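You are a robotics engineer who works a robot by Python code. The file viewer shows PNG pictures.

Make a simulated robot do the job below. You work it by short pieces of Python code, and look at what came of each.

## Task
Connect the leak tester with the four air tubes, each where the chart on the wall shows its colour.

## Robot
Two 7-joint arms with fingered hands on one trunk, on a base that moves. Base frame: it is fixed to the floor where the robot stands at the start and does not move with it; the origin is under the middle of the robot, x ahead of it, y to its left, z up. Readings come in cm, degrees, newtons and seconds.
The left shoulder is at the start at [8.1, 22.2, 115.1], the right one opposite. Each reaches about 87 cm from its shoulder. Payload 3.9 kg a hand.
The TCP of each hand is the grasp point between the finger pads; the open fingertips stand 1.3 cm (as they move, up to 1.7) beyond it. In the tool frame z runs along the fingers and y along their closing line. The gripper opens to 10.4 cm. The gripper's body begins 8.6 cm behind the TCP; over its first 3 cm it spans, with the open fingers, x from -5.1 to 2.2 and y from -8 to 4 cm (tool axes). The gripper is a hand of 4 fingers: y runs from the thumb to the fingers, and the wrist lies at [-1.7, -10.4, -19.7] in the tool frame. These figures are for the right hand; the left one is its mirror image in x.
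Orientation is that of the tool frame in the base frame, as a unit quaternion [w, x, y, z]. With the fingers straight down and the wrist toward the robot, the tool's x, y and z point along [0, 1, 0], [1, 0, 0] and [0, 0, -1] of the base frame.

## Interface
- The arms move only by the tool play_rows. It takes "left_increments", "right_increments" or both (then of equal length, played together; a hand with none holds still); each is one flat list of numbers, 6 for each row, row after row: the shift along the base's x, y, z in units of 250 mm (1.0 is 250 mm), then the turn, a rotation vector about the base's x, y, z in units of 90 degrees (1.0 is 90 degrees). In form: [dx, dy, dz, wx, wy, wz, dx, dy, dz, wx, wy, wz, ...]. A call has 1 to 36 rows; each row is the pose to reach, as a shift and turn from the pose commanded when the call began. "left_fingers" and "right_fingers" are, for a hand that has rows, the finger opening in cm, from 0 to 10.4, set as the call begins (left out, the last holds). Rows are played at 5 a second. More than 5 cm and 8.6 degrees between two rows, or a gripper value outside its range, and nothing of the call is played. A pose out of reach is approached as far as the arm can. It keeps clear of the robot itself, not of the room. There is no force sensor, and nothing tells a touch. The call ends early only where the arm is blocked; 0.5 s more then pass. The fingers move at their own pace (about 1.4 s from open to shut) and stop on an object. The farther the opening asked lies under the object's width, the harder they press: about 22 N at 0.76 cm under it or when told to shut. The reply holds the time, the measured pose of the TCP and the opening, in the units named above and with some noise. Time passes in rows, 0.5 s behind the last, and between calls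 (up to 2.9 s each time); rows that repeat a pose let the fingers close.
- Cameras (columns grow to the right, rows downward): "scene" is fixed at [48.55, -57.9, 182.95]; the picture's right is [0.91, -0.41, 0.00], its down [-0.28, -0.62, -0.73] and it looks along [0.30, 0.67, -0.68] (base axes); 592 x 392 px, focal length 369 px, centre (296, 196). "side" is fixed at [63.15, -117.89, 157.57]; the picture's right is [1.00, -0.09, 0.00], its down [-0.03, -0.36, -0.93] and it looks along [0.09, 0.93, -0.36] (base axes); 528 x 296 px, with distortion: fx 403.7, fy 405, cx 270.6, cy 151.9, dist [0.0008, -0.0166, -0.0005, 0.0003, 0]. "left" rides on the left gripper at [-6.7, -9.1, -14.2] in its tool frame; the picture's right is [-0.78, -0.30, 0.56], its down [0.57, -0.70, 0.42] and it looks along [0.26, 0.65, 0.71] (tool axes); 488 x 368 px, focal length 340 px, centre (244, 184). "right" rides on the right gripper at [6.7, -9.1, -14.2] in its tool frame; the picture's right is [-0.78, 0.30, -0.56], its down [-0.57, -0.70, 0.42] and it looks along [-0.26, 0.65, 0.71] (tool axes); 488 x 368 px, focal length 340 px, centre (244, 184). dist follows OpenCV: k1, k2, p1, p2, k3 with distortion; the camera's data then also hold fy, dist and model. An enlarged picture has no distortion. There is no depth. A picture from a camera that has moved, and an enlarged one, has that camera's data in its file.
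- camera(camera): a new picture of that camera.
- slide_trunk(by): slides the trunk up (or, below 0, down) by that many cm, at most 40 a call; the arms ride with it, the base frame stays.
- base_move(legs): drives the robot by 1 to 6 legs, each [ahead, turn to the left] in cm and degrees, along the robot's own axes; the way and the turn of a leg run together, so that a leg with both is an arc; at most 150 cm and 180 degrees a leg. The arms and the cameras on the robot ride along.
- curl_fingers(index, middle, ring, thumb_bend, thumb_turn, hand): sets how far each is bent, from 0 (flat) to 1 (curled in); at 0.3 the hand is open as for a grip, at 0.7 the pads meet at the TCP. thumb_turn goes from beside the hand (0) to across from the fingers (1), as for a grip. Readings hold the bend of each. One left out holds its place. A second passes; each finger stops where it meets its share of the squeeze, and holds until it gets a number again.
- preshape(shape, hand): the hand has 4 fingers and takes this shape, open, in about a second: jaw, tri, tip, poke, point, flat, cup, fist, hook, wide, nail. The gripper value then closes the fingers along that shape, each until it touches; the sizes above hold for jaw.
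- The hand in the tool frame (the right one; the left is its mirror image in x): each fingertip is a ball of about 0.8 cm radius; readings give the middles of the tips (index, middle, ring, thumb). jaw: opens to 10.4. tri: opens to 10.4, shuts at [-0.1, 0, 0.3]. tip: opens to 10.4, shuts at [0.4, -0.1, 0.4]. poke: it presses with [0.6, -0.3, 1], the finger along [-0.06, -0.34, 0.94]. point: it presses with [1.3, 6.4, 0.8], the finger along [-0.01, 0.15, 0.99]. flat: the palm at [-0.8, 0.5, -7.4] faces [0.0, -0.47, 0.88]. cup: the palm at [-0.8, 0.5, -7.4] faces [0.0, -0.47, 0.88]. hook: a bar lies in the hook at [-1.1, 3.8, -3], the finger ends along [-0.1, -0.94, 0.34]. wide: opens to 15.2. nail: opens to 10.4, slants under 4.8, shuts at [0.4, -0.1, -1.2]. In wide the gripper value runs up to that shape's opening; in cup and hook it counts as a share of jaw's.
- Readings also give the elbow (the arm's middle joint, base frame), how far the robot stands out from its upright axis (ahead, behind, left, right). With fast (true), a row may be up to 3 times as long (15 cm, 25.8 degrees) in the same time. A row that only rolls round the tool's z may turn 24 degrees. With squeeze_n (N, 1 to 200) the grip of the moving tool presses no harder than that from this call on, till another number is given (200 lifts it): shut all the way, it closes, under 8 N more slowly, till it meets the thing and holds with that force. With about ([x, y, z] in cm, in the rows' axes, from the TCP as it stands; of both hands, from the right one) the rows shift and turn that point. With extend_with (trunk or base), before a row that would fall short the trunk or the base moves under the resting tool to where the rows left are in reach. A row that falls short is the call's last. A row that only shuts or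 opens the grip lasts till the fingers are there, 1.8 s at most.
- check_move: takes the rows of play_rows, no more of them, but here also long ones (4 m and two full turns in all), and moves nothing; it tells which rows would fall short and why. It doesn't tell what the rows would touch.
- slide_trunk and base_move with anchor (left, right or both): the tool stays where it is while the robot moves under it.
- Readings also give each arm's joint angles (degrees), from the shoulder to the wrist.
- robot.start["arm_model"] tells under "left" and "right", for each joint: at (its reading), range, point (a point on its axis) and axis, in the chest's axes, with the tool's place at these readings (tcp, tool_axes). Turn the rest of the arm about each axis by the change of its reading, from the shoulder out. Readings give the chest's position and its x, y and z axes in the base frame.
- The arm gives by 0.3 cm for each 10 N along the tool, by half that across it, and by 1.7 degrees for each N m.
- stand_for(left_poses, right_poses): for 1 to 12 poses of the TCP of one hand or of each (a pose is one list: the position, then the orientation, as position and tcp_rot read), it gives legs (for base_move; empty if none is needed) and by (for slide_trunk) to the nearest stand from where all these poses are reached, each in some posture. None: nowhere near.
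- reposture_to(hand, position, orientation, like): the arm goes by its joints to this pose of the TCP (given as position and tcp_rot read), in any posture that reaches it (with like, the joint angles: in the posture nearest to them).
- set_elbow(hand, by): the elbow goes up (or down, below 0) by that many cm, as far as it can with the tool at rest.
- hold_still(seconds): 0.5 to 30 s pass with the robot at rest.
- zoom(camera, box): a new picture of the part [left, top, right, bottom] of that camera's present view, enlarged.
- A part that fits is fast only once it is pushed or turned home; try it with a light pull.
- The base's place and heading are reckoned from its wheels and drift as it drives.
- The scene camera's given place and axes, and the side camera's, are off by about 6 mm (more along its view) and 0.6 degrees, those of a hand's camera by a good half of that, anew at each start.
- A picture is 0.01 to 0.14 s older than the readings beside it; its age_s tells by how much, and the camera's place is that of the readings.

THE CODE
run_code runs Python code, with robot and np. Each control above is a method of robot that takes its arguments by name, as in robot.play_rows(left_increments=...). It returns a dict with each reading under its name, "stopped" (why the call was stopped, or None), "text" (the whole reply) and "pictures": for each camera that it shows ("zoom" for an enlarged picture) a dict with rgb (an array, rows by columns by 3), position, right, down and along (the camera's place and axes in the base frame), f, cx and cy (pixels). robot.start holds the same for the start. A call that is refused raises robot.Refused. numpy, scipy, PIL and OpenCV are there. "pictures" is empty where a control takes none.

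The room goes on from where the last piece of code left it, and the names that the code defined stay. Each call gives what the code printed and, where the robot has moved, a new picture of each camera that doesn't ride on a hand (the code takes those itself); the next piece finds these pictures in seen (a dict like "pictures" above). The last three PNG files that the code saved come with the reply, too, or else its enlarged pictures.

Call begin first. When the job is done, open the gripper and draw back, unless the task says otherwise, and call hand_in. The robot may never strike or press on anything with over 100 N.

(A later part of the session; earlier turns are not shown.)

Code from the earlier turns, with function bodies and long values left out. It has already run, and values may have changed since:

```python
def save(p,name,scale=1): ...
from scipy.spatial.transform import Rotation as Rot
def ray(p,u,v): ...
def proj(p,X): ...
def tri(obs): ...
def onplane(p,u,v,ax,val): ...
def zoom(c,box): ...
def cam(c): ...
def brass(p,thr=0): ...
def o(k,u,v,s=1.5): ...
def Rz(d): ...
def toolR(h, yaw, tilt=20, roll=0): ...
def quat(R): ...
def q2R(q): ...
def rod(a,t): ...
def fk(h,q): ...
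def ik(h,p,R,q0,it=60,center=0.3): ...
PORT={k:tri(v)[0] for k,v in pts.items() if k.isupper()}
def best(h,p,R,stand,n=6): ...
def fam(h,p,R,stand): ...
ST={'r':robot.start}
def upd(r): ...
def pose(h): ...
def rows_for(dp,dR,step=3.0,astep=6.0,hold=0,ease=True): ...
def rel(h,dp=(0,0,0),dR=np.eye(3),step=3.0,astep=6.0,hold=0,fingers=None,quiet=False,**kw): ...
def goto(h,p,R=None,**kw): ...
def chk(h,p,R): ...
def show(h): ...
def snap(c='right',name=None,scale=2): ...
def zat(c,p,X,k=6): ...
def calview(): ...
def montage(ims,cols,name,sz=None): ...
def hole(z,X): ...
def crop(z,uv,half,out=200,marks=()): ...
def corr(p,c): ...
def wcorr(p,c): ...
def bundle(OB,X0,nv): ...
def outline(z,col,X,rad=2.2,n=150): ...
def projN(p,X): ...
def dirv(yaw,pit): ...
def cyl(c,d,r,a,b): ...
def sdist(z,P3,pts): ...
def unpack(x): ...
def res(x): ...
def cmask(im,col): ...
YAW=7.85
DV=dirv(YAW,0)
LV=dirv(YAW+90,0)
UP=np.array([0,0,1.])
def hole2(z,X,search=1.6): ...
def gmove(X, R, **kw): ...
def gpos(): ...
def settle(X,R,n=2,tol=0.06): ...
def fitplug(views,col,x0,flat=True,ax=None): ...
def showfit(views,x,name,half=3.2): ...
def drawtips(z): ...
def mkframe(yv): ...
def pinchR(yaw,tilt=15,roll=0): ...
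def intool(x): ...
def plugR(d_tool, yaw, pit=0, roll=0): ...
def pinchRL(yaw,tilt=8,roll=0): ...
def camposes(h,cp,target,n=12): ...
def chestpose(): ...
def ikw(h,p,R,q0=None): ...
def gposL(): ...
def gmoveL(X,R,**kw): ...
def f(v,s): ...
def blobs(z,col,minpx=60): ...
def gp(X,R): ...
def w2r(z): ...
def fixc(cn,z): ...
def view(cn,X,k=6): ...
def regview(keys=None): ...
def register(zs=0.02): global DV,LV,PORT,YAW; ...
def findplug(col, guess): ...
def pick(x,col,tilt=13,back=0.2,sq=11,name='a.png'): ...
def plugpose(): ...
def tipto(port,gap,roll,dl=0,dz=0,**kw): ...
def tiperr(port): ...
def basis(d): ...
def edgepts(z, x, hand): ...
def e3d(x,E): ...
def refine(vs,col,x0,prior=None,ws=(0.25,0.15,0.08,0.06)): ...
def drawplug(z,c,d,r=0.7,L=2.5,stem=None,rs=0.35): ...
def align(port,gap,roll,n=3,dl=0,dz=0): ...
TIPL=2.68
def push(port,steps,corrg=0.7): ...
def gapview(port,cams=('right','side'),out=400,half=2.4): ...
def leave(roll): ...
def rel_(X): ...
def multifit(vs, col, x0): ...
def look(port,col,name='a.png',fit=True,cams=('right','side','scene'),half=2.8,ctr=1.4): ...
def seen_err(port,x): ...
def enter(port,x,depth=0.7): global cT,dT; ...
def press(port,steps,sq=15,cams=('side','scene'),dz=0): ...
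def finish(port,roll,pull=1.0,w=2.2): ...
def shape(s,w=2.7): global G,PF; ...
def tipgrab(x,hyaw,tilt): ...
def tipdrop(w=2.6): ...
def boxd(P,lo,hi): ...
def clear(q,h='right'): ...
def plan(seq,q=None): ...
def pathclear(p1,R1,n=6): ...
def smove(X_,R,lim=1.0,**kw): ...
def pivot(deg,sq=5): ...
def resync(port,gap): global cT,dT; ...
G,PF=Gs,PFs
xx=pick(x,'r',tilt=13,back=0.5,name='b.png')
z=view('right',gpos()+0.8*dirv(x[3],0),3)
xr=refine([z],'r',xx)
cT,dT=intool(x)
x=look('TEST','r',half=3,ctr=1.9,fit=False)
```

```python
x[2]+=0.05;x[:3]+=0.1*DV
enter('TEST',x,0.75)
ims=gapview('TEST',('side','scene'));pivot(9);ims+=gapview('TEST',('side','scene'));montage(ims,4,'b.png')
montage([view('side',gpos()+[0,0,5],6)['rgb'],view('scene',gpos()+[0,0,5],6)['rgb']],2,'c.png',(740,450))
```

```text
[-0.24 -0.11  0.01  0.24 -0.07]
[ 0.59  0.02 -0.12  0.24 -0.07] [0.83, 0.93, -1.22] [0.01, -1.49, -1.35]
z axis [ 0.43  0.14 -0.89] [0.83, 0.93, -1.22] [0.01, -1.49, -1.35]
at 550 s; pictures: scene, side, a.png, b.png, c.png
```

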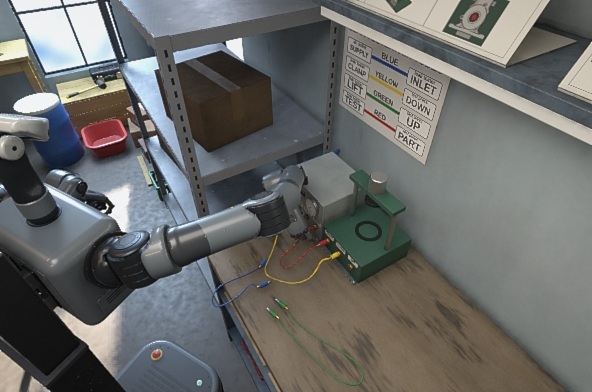

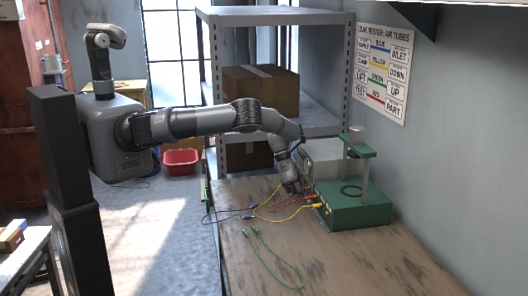

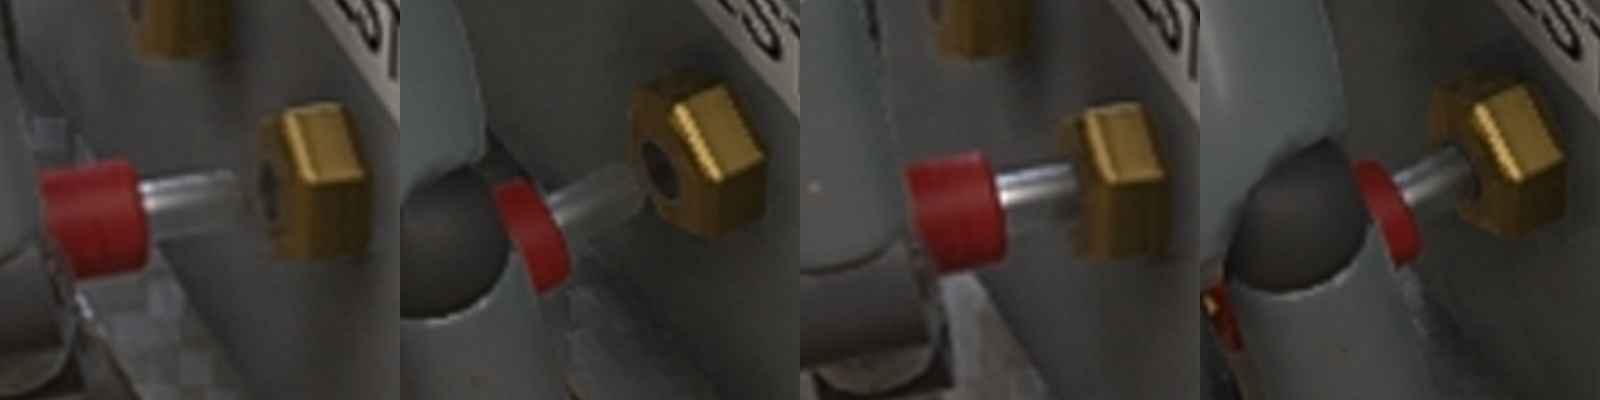

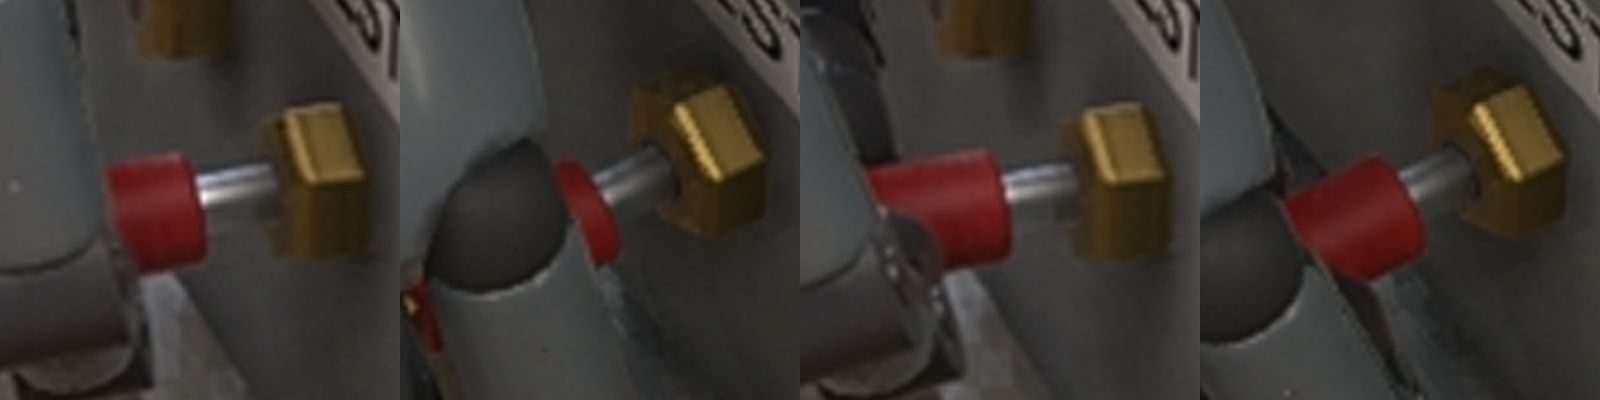

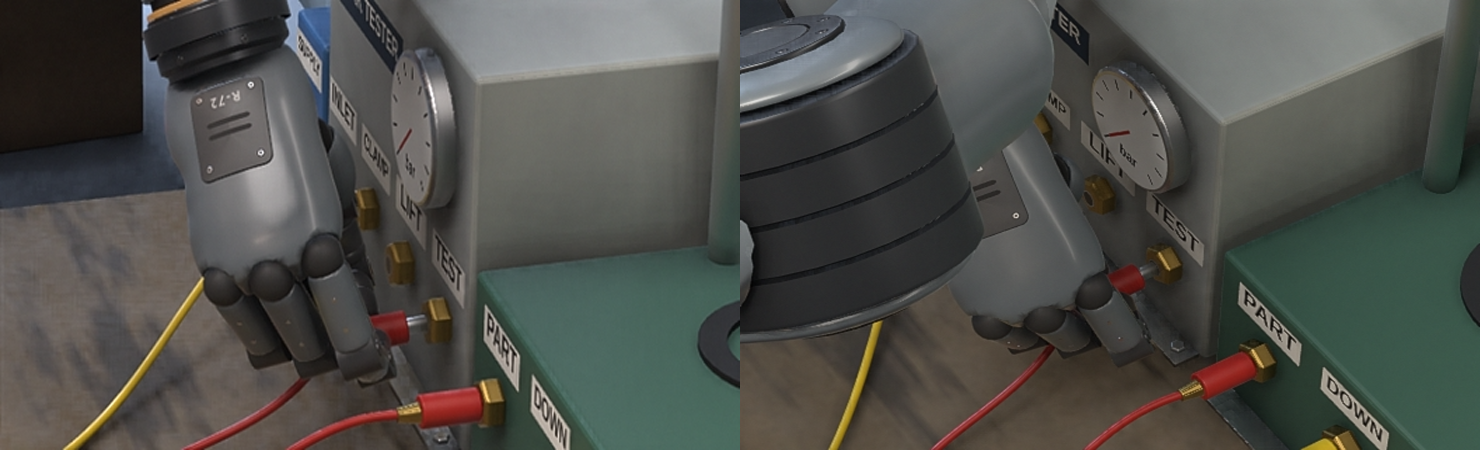

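```python
resync('TEST',0.85)
press('TEST',[0.8,0.4,0.3],dz=0.18)
```

```text
push 0.8 [ 1.06  0.08  0.29 -0.27 -0.07] 0.67 [0.83, 0.89, -1.17] [0.0, -1.36, -1.25]
push 0.4 [ 1.45  0.01  0.21 -0.37 -0.19] 0.67 [0.83, 0.89, -1.17] [-0.07, -1.27, -1.4]
push 0.3 [ 1.76 -0.03  0.18 -0.41 -0.11] 0.68 [0.83, 0.89, -1.17] [-0.07, -1.27, -1.4]
at 553 s; pictures: scene, side, a.png
```

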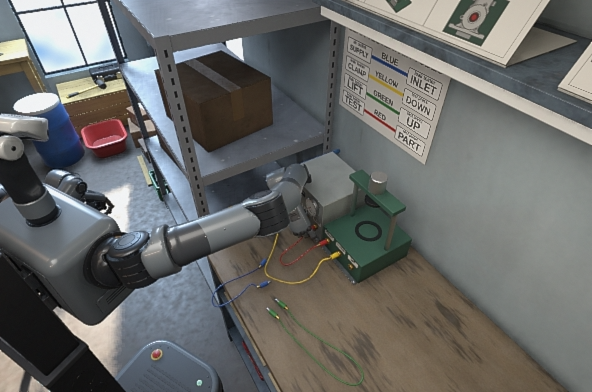

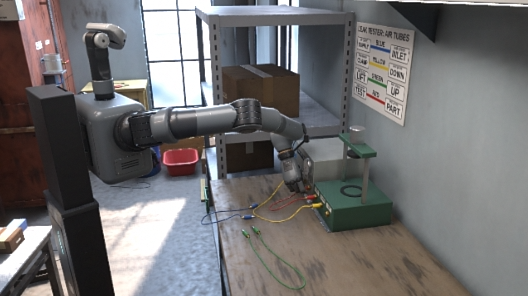

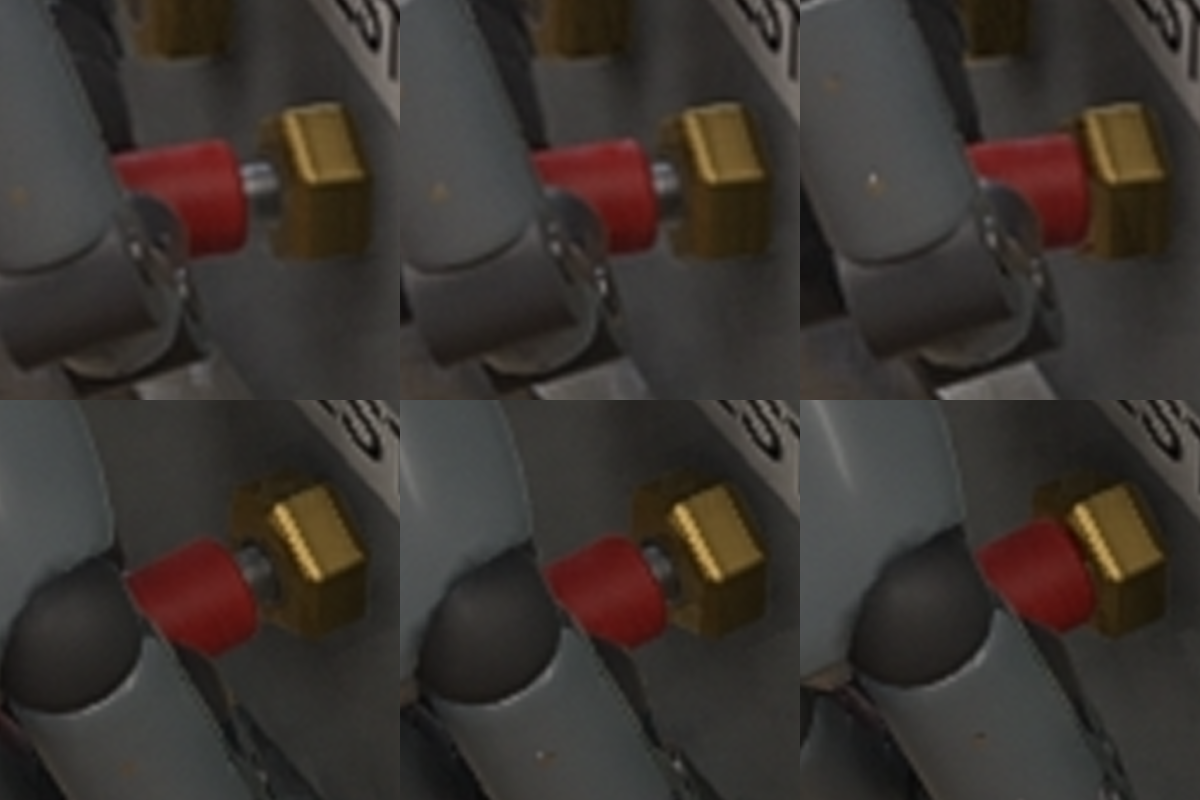

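```python
def leave(roll):
    u=Rot.from_rotvec(DV*np.radians(roll)).as_matrix()@UP
    rel('right',2.4*u-0.9*DV,step=0.6,quiet=True);rel('right',3*u-5*DV,step=1.5,quiet=True)
rel('right',0.2*DV,step=0.2,quiet=True)
finish('TEST',8)
smove([68,12,95],pinchR(45,13),fingers=2.7,hold=1)
save(view('side',np.array([70,14,85.]),3.6),'b.png',2);snap(name='c.png')
```

```text
pulled [ 1.51  0.12  0.26 -0.17  0.21]
at [68.09 12.21 95.03] path (11.7, 'cam', 'gauge') 14 now (15.9, 'housing', 'post') [100.9, 85.9, -110.9, 129.0, -108.7, 93.3, -16.2]
at 562 s; pictures: scene, side, a.png, b.png, c.png
```

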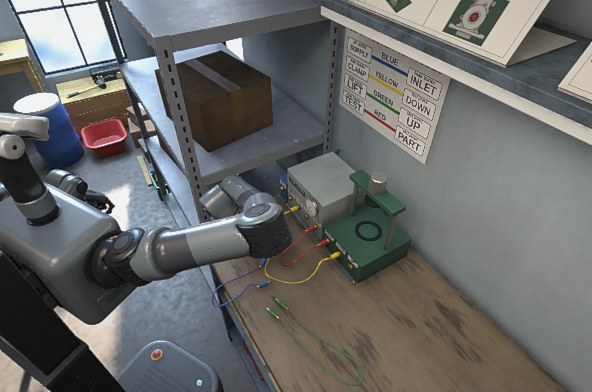

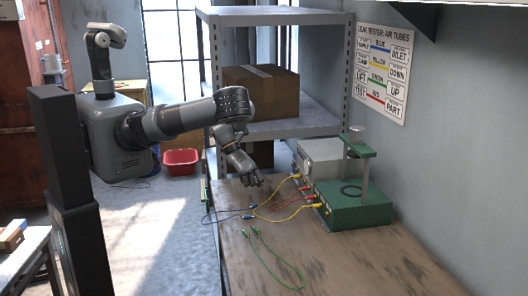

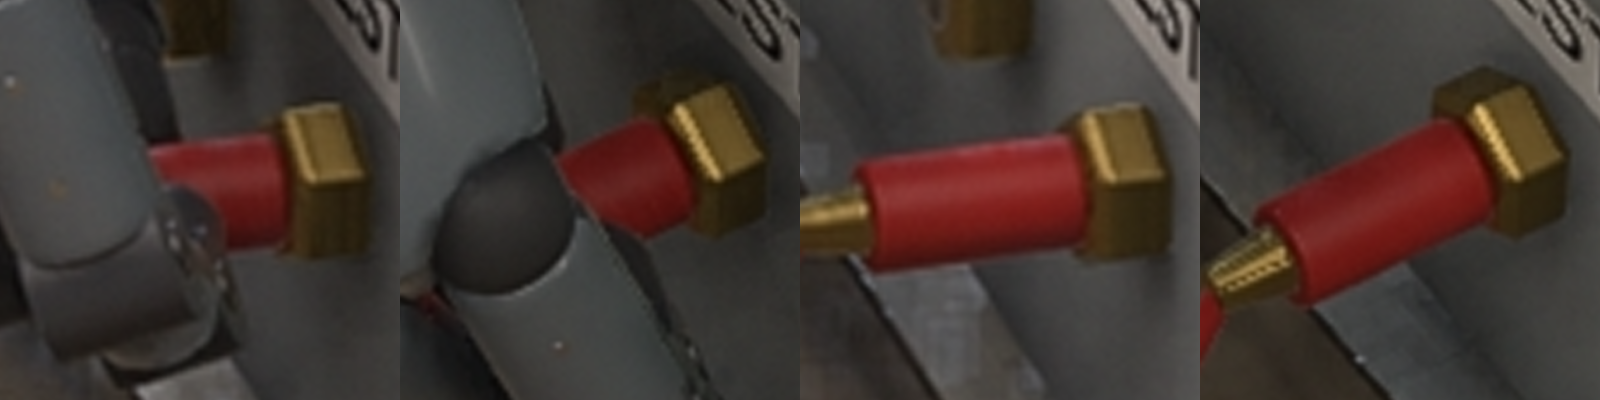

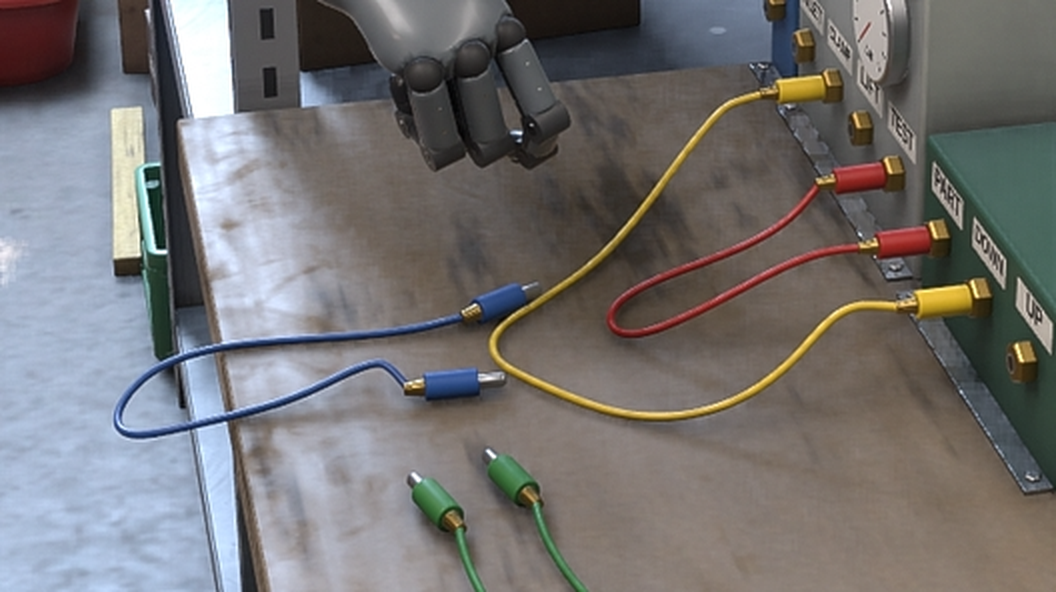

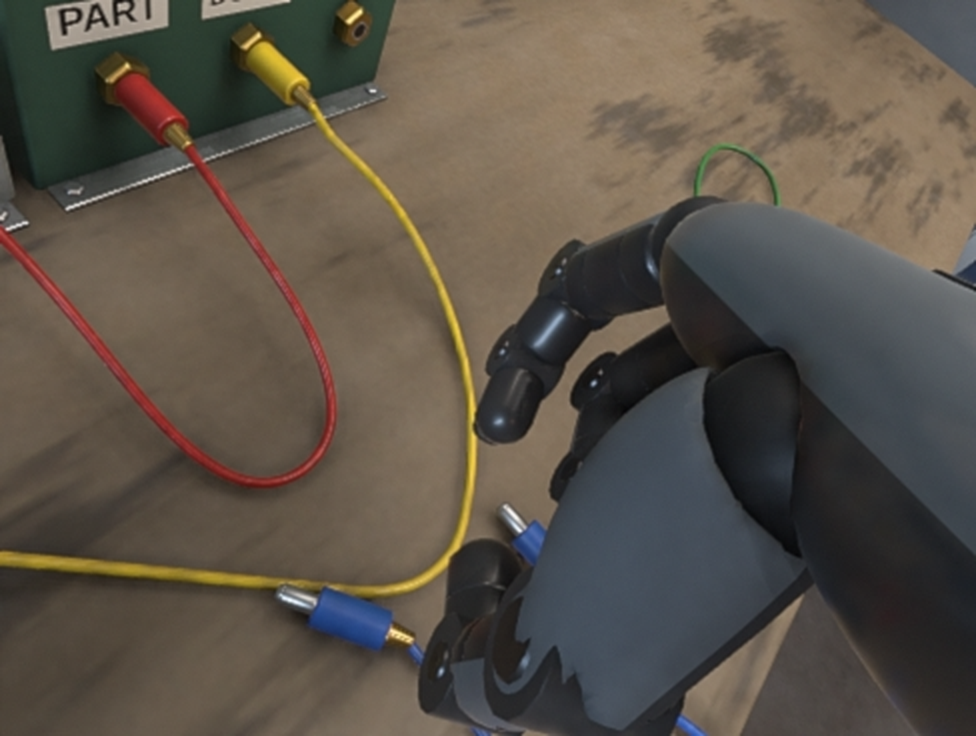

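```python
x,z=findplug('b',[68.2,13.2,55]);print(x)
shape('tip',2.4)
smove([x[0],x[1]-0.5,90],pinchR(x[3],14),hold=1)
x,z=findplug('b',[x[0],x[1],x[3]]);print(x);showfit([z],x,'b.png')
v1=tipgrab(x,x[3],14)
rel('right',[-0.8,0.8,0.5],step=0.4,quiet=True);v2=view('right',gpos(),2.5)
smove([69.5,25,86.2],pinchR(68,14),step=1.0,astep=4)
v3=tipdrop();smove([67,13,94],pinchR(50,12),hold=1)
montage([v1['rgb'],v2['rgb'],v3['rgb']],3,'a.png');save(view('side',np.array([66,14,85.]),3.6),'c.png',2)
```

```text
[68.37 13.69 84.82 34.49  0.02]
tip 2.35 [0.79, 1.92, 0.37] [0.05, -2.14, 0.32]
at [68.52 13.12 89.98] path (13.7, 'housing', 'post') 16 now (13.8, 'housing', 'post') [95.1, 77.7, -110.4, 121.9, -105.7, 92.5, -3.6]
[68.38 13.65 84.82 34.15 -0.01]
down [ 0.06  0.07 -0.23]
0.88 [0.77, 1.19, 0.35] [0.0, -1.09, 0.35]
at [69.61 25.07 86.04] path (6.4, 'cam', 'post') 25 now (6.5, 'cam', 'post') [93.9, 61.2, -109.5, 112.2, -116.9, 80.9, -23.4]
at [67.01 12.98 93.87] path (7.7, 'cam', 'post') 12 now (16.1, 'cam', 'post') [102.2, 86.1, -111.3, 131.5, -109.0, 92.7, -18.2]
at 584 s; pictures: scene, side, b.png, a.png, c.png
```

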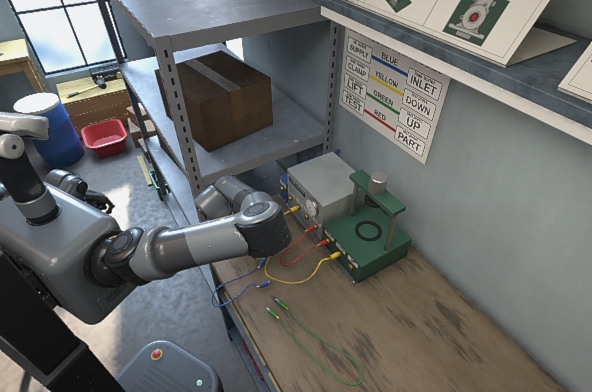

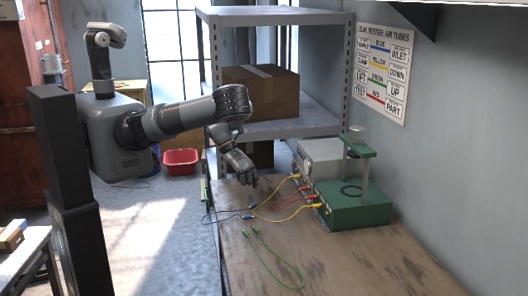

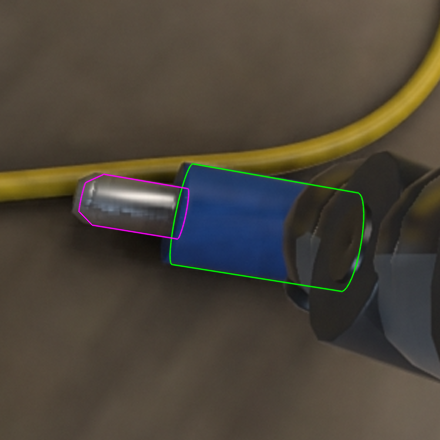

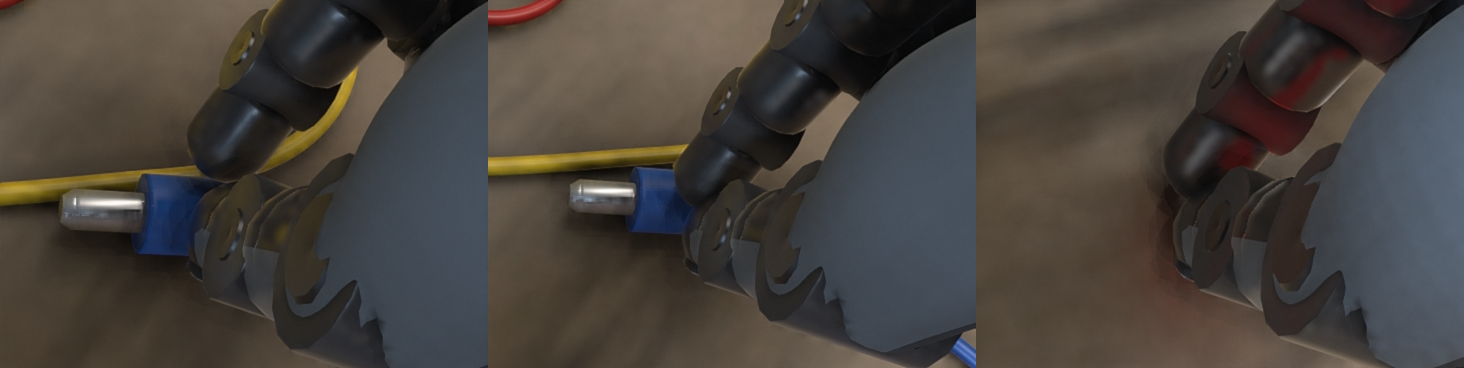

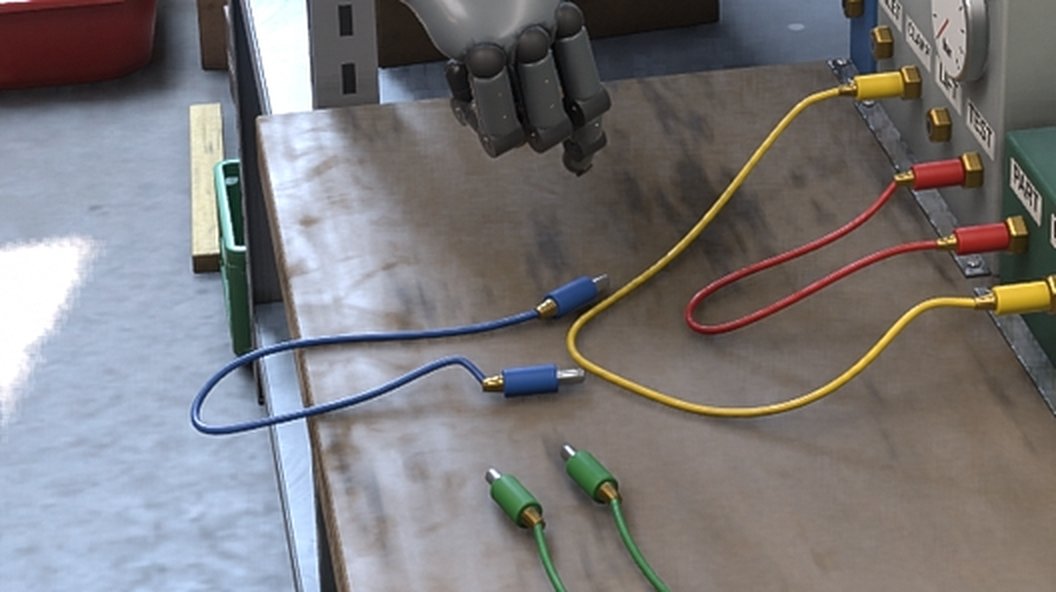

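```python
smove([68.3,13.7,90],pinchR(34,14),hold=1,fingers=2.4)
x,z=findplug('b',[68.2,14,34]);print(x);showfit([z],x,'b.png')
def straddle(x,hyaw,tilt,w=1.55):
    R=pinchR(hyaw,tilt);Xg=np.array([x[0],x[1],85.25])
    gmove(Xg+[0,0,1.6],R,step=1,hold=1,quiet=True);gmove(Xg+[0,0,1.2],R,step=1,hold=1,quiet=True)
    rel('right',Xg+[0,0,0.4]-gpos(),step=0.5,quiet=True,hold=1);e=Xg-gpos();rel('right',e+[0,0,-0.05],quiet=True,hold=1);print('down',gpos()-Xg)
    r=rel('right',fingers=w,hold=5,squeeze_n=3,quiet=True);print(r['right_gripper_width'],r['right_fingertips'][0],r['right_fingertips'][3]);return view('right',gpos(),3)
v1=straddle(x,x[3],14)
rel('right',5.5*dirv(x[3]+85,0)+[0,0,0.1],step=0.5,quiet=True);print(gpos());v2=view('right',gpos(),3)
rel('right',fingers=2.6,hold=4,quiet=True);rel('right',[0,0,5],step=1,quiet=True)
montage([v1['rgb'],v2['rgb']],2,'a.png');save(view('side',np.array([66,14,85.]),3.6),'c.png',2)
```

```text
at [68.39 13.87 89.94] path (13.1, 'housing', 'post') 14 now (13.1, 'housing', 'post') [95.2, 75.5, -110.5, 120.5, -104.8, 92.9, -2.6]
[67.98 13.94 84.82 38.61 -0.01]
down [-0.02 -0.03 -0.08]
1.63 [0.81, 1.56, 0.44] [0.04, -1.67, 0.25]
[64.98 18.45 85.27]
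at 596 s; pictures: scene, side, b.png, a.png, c.png
```

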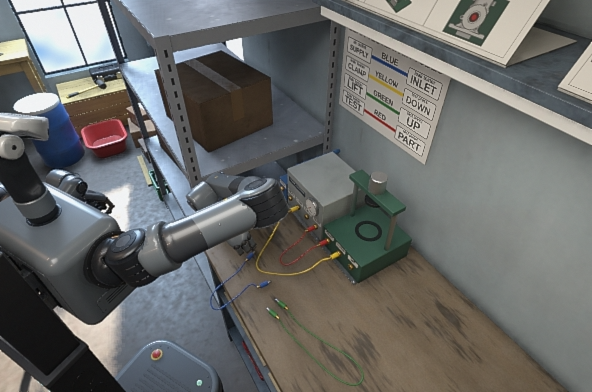

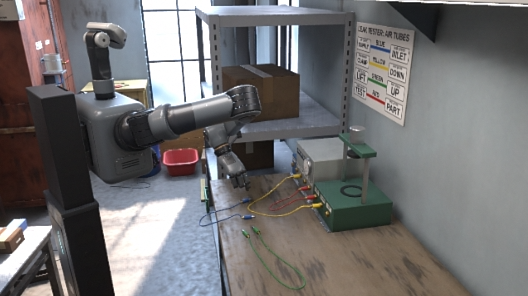

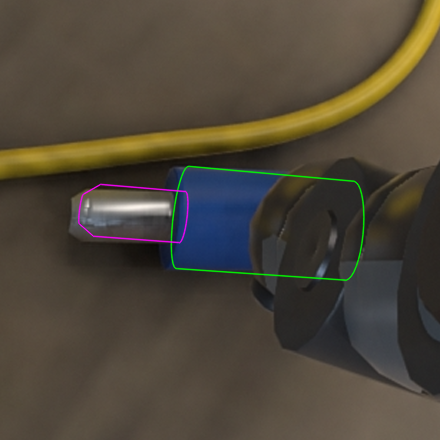

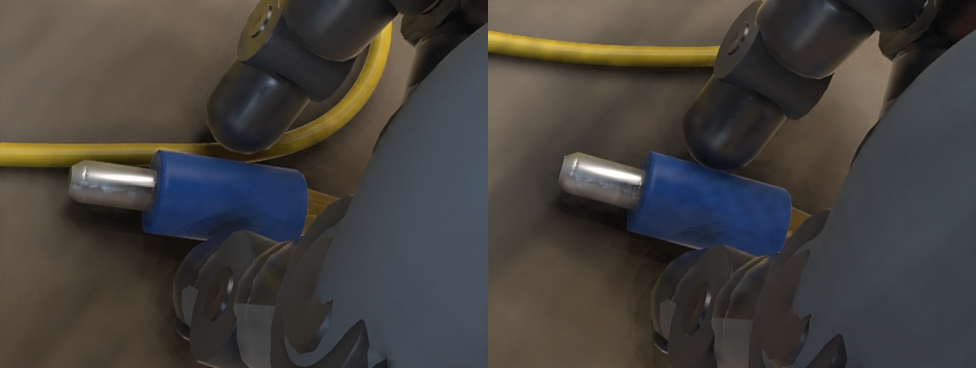

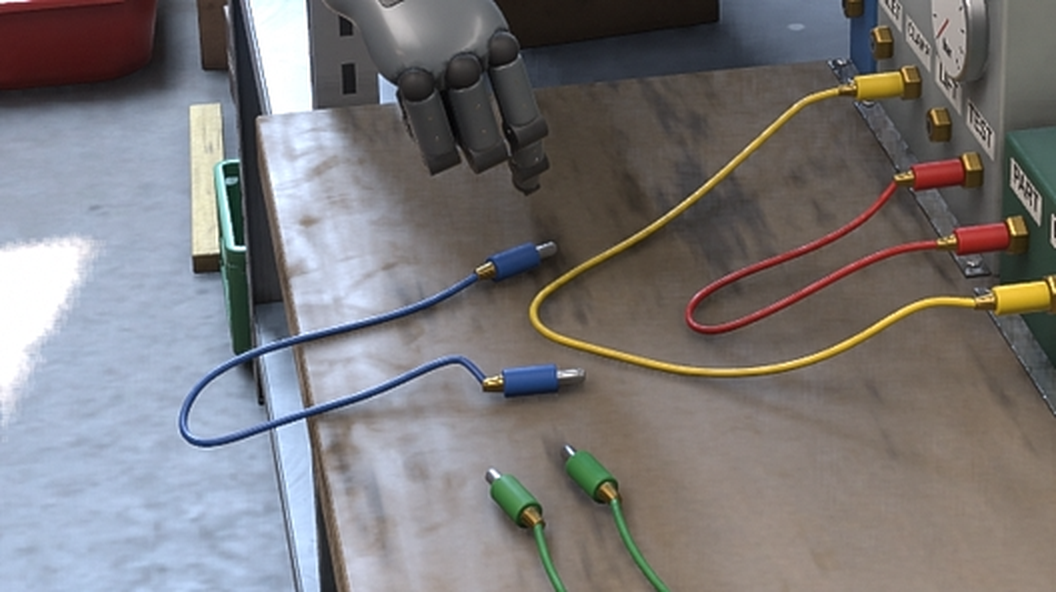

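```python
x,z=findplug('b',[65.2,18.6,30]);print(x);showfit([z],x,'b.png')
plan([(x[:3]+3.5*dirv(x[3]+90,0),pinchR(x[3],14))])
rel('right',fingers=2.25,hold=3,quiet=True)
v1=straddle(x,x[3],14)
smove(gpos()+3.5*dirv(x[3]+85,0)+[0,0,0.1],pinchR(x[3]+12,14),step=0.5,astep=2);v2=view('right',gpos(),3)
rel('right',fingers=2.6,hold=4,quiet=True);smove(gpos()+[0,0,3],pose('right')[1],step=1);smove([67,19,92],pinchR(60,13))
montage([v1['rgb'],v2['rgb']],2,'a.png');save(view('side',np.array([66,14,85.]),3.6),'c.png',2)
```

```text
[65.29 17.94 84.82 31.96 -0.01]
[63.4 20.9 84.8] err 0.0 margin 24 [  93.   53. -111.  110.  -98.   90.   11.] [(4.4, 'fore', 'post'), (4.5, 'cap', 'post'), (5.2, 'housing', 'post')]
down [0.03 0.11 0.  ]
1.6 [0.8, 1.55, 0.41] [-0.01, -1.68, 0.25]
at [63.56 21.16 85.5 ] path (5.5, 'cap', 'post') 23 now (5.5, 'cap', 'post') [92.4, 56.5, -109.6, 115.4, -106.2, 90.4, 3.0]
at [63.58 21.08 88.52] path (5.6, 'fore', 'post') 24 now (5.8, 'cap', 'post') [95.4, 59.9, -107.9, 118.2, -103.6, 92.7, 1.2]
at [66.99 19.07 91.91] path (6.6, 'fore', 'post') 17 now (10.3, 'cam', 'post') [101.3, 74.0, -110.4, 126.0, -111.2, 88.4, -19.1]
at 607 s; pictures: scene, side, b.png, a.png, c.png
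```

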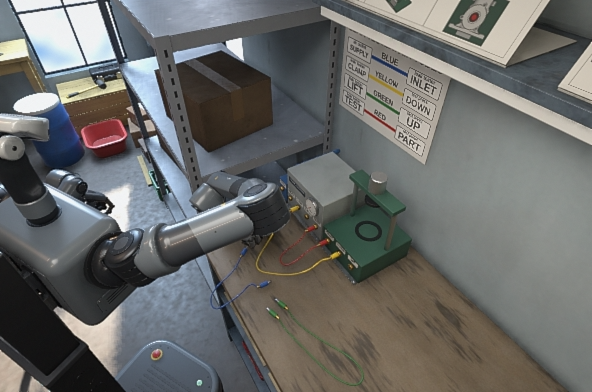

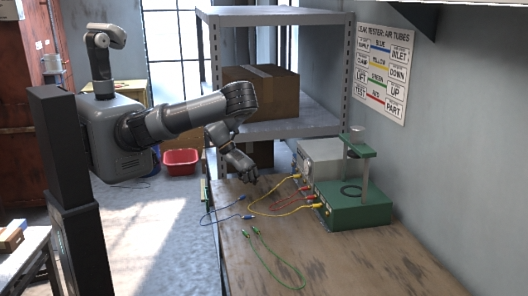

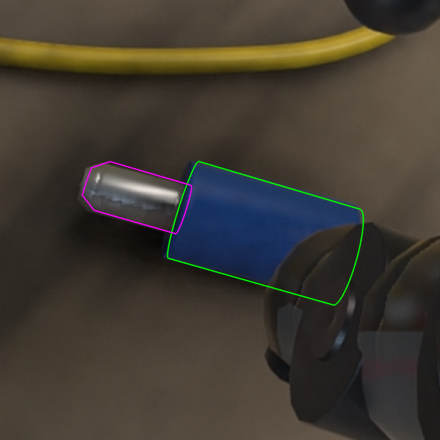

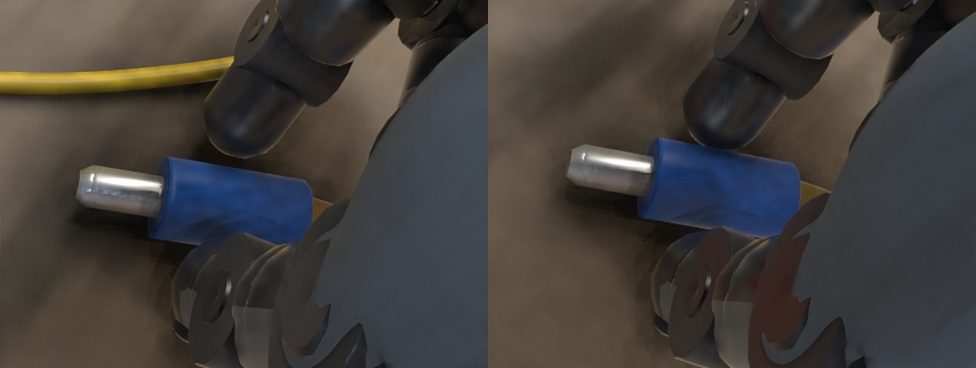

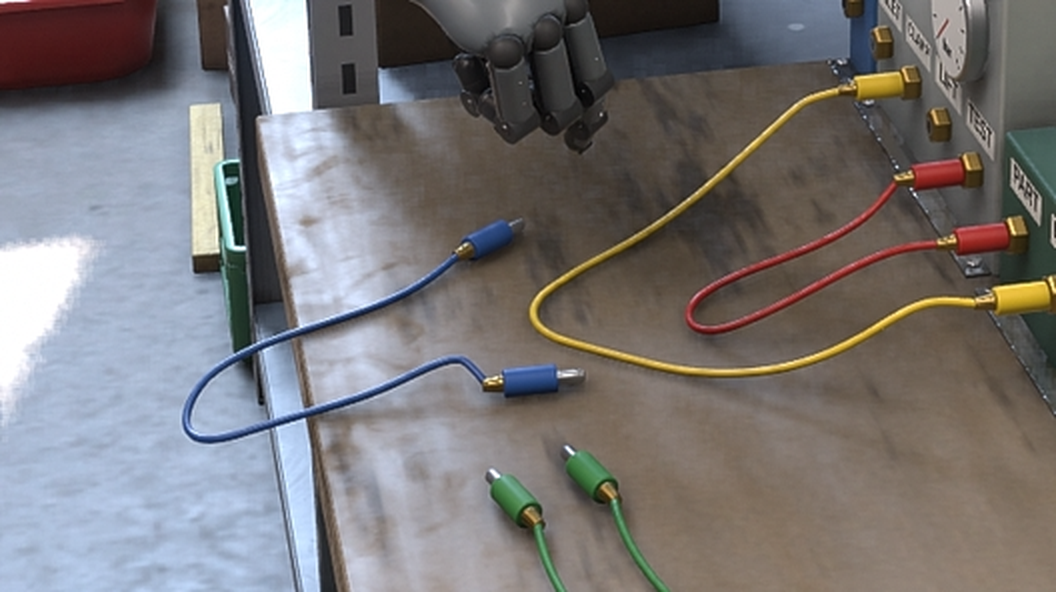

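```python
x,z=findplug('b',[64,21.5,40]);print(x)
shape('nail',2.7)
smove([x[0],x[1],90],pinchR(x[3],13),hold=1)
x,z=findplug('b',[x[0],x[1],x[3]]);x=refine([z],'b',x,prior=(x,np.array([0.3,0.3,0.01,5,0.2])));print(x);showfit([z],x,'a.png')
xx=pick(x,'b',tilt=13,back=0.45,name='b.png')
x0=np.r_[gpos()+0.45*dirv(x[3],0)+0.25*dirv(x[3]+90,0)-[0,0,0.15],x[3]+3,0]
z=view('right',gpos()+0.8*dirv(x[3],0),3);xr=refine([z],'b',x0,prior=(x0,np.array([0.2,0.2,0.1,5,3])));print(xr,intool(xr));cT,dT=intool(xr);showfit([z],xr,'c.png',2.4)
```

```text
[63.86 20.47 84.82 42.18 -0.03]
nail 2.62 [0.9, 2.03, -1.11] [0.08, -2.19, -1.3]
at [63.85 20.57 89.88] path (5.8, 'fore', 'post') 19 now (5.6, 'cap', 'post') [94.5, 59.8, -107.4, 116.6, -102.9, 93.9, 0.5]
[63.85 20.61 84.82 43.51 -0.03]
pick [-0.14  0.19  1.17]
down [-0.09 -0.05  0.04]
held [ 63.72  20.14  85.36  31.64 -27.48] (array([ 0.32,  0.16, -0.18]), array([ 0.76, -0.04,  0.65])) 0.81 [0.79, 0.88, -1.22] [0.04, -1.47, -1.28]
[63.72 20.83 86.31 45.57 -0.79] (array([ 0.85, -0.48, -1.01]), array([ 0.92, -0.3 ,  0.24]))
at 620 s; pictures: scene, side, a.png, b.png, c.png
```

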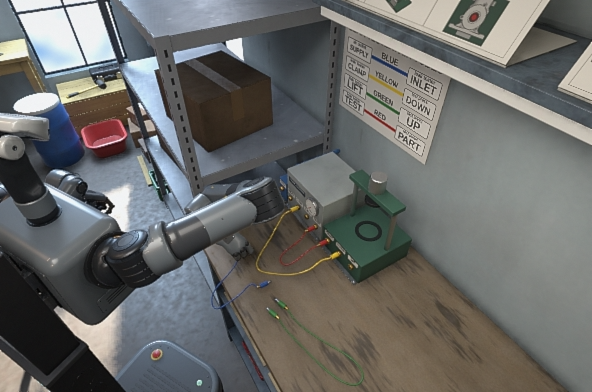

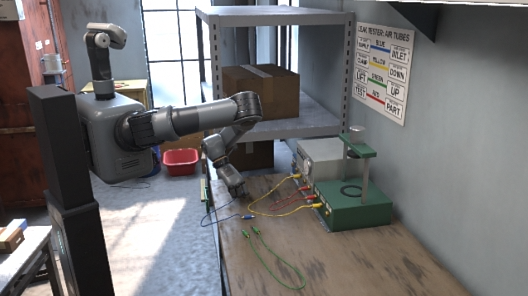

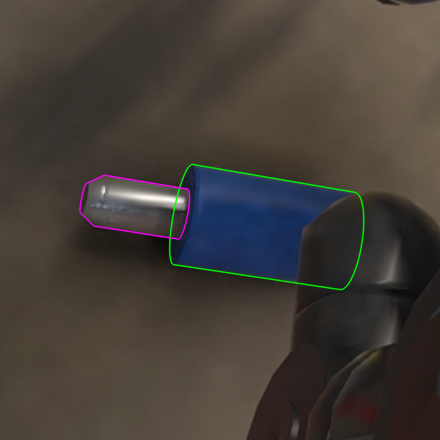

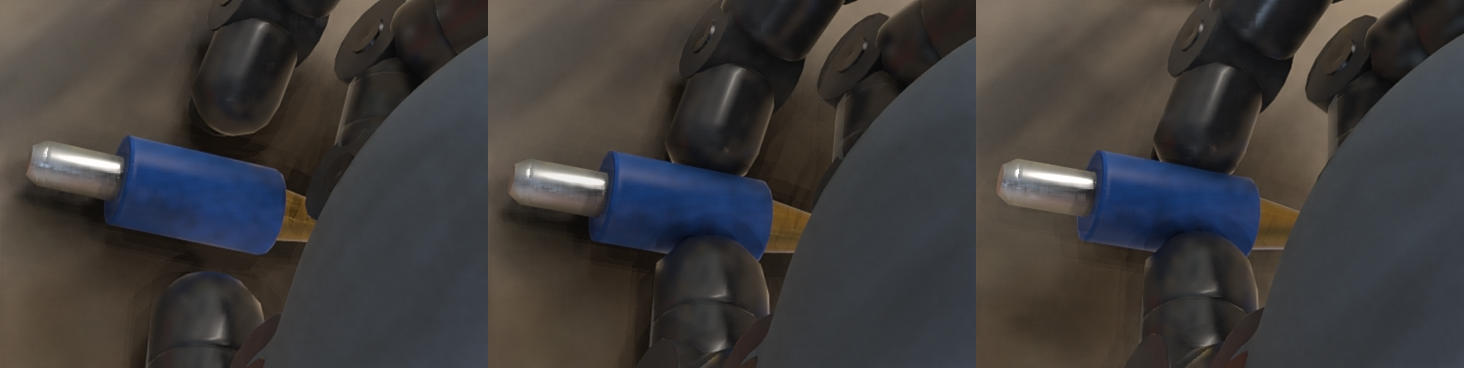

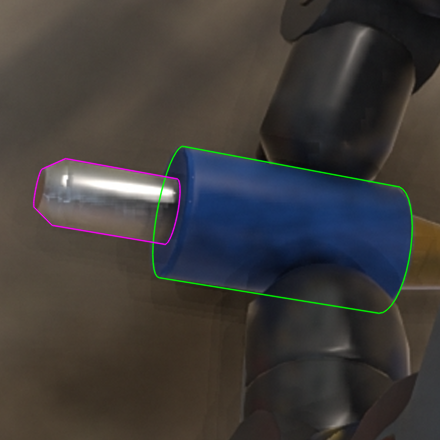

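```python
smove(gpos()+[2,1,3.5],pose('right')[1],step=0.8)
smove([74,29,91],plugR(dT,35,0,22),step=1.0,astep=3)
def pre(port,gap,roll,dl=0,dz=0,**kw):
    R=plugR(dT,YAW,0,roll);Xt=PORT[port]-gap*DV+dl*LV+dz*UP;return smove(Xt-R@(cT+TIPL*dT)+R@G,R,**kw)
pre('SUPPLY',4,33,dl=-2,dz=1,step=1.0,astep=3);pre('SUPPLY',2.6,33,step=0.8,hold=2)
x=look('SUPPLY','b',half=4,ctr=2.6);save(view('side',np.array([70,22,92.]),3),'c.png',2);snap(name='b.png',scale=1.5)
```

```text
at [65.78 21.24 90.11] path (5.8, 'fore', 'post') 24 now (5.9, 'fore', 'post') [95.3, 60.9, -108.0, 114.6, -103.7, 92.1, -3.7]
at [73.78 29.07 90.82] path (5.9, 'housing', 'post') 25 now (8.6, 'housing', 'post') [89.7, 62.4, -100.2, 91.0, -88.9, 78.3, -19.9]
at [78.84 37.09 89.81] path (4.1, 'housing', 'board') 36 now (4.3, 'housing', 'board') [84.4, 48.9, -94.6, 65.4, -79.2, 74.9, -7.3]
at [79.57 39.5  89.23] path (1.9, 'housing', 'board') 37 now (1.8, 'housing', 'board') [84.0, 42.4, -94.3, 56.0, -78.3, 76.1, -10.3]
ray shift -0.02000000000000024
seen tip [-2.79  0.12  0.13 -0.68  0.65] model [-2.81  0.13  0.21  0.26  0.04] in tool (array([ 0.85, -0.46, -0.9 ]), array([ 0.93, -0.29,  0.22]))
at 629 s; pictures: scene, side, a.png, c.png, b.png
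```

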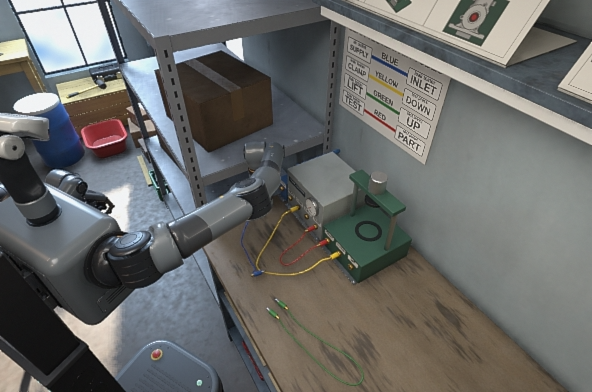

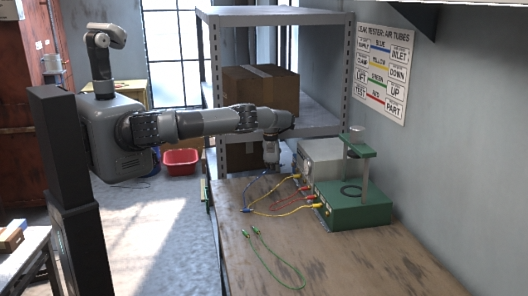

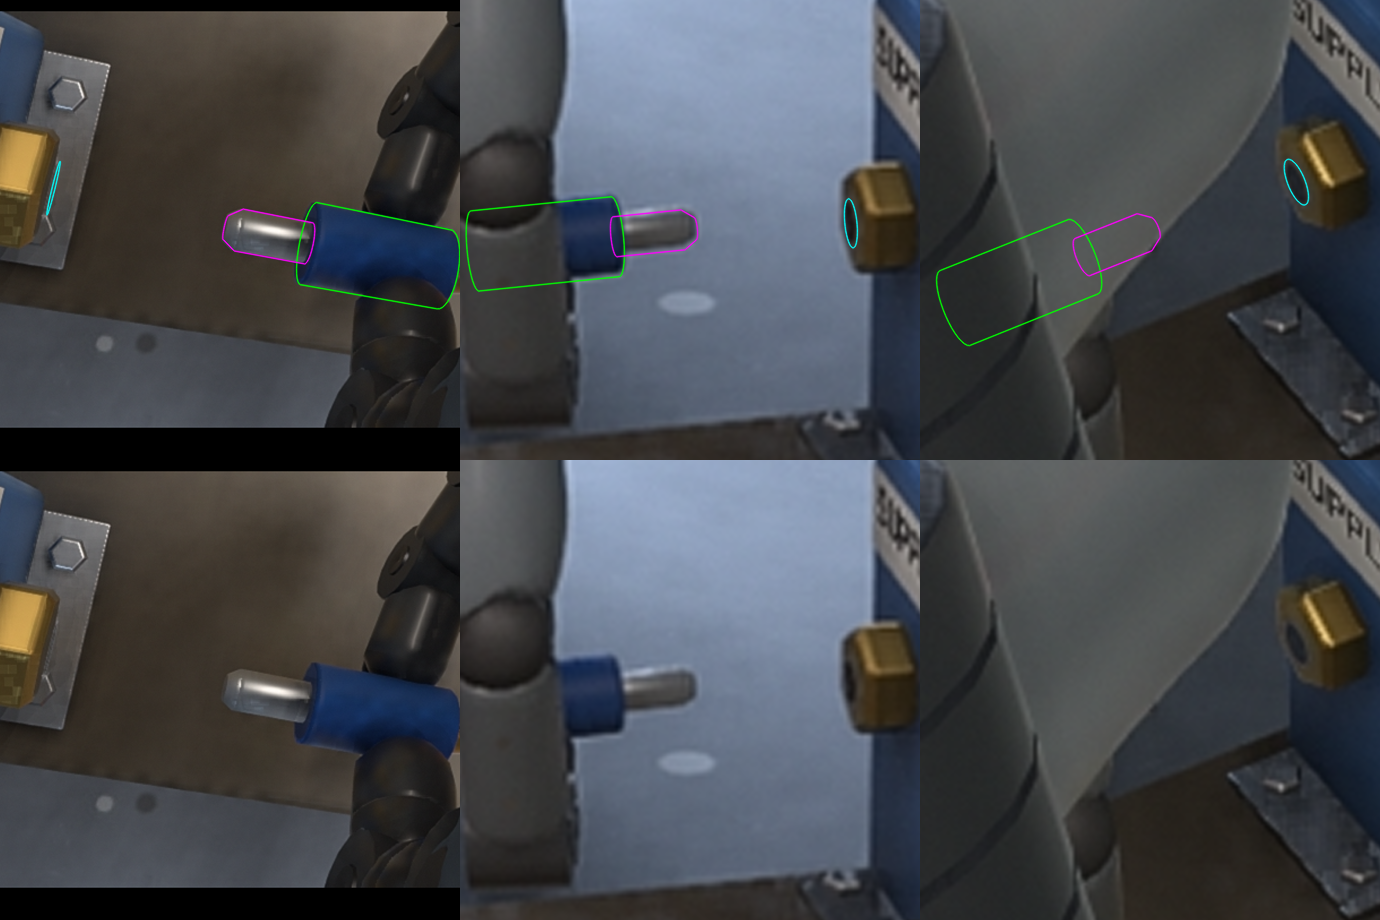

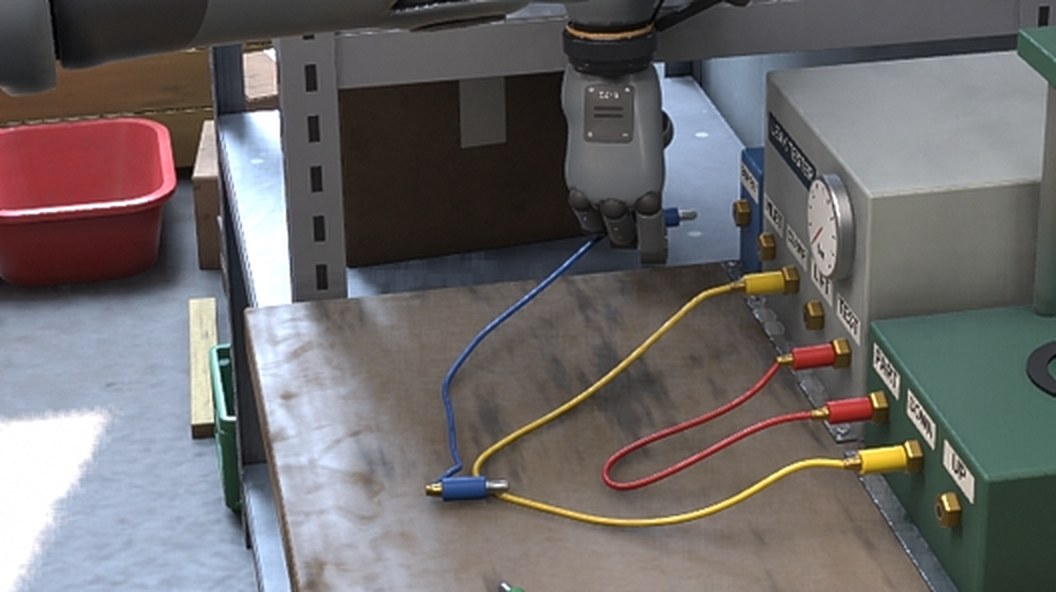

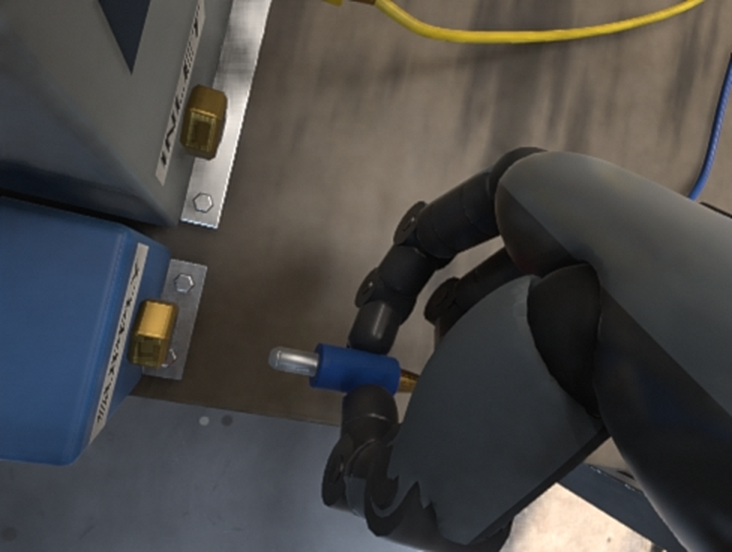

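```python
cT,dT=intool(x);align('SUPPLY',1.1,37);x=look('SUPPLY','b',half=3,ctr=1.9,cams=('right','side'));print(clear(ST['r']['right_joint angles']))
```

```text
tip [-1.05 -0.03 -0.25  0.17 -0.31]
ray shift -0.02000000000000024
seen tip [-0.96 -0.04 -0.14  0.41  0.54] model [-1.05 -0.03 -0.25  0.17 -0.31] in tool (array([ 0.94, -0.51, -0.94]), array([ 0.93, -0.31,  0.21]))
[(2.9, 'housing', 'board'), (3.4, 'cam', 'tester'), (4.8, 'housing', 'tester')]
at 631 s; pictures: scene, side, a.png
```

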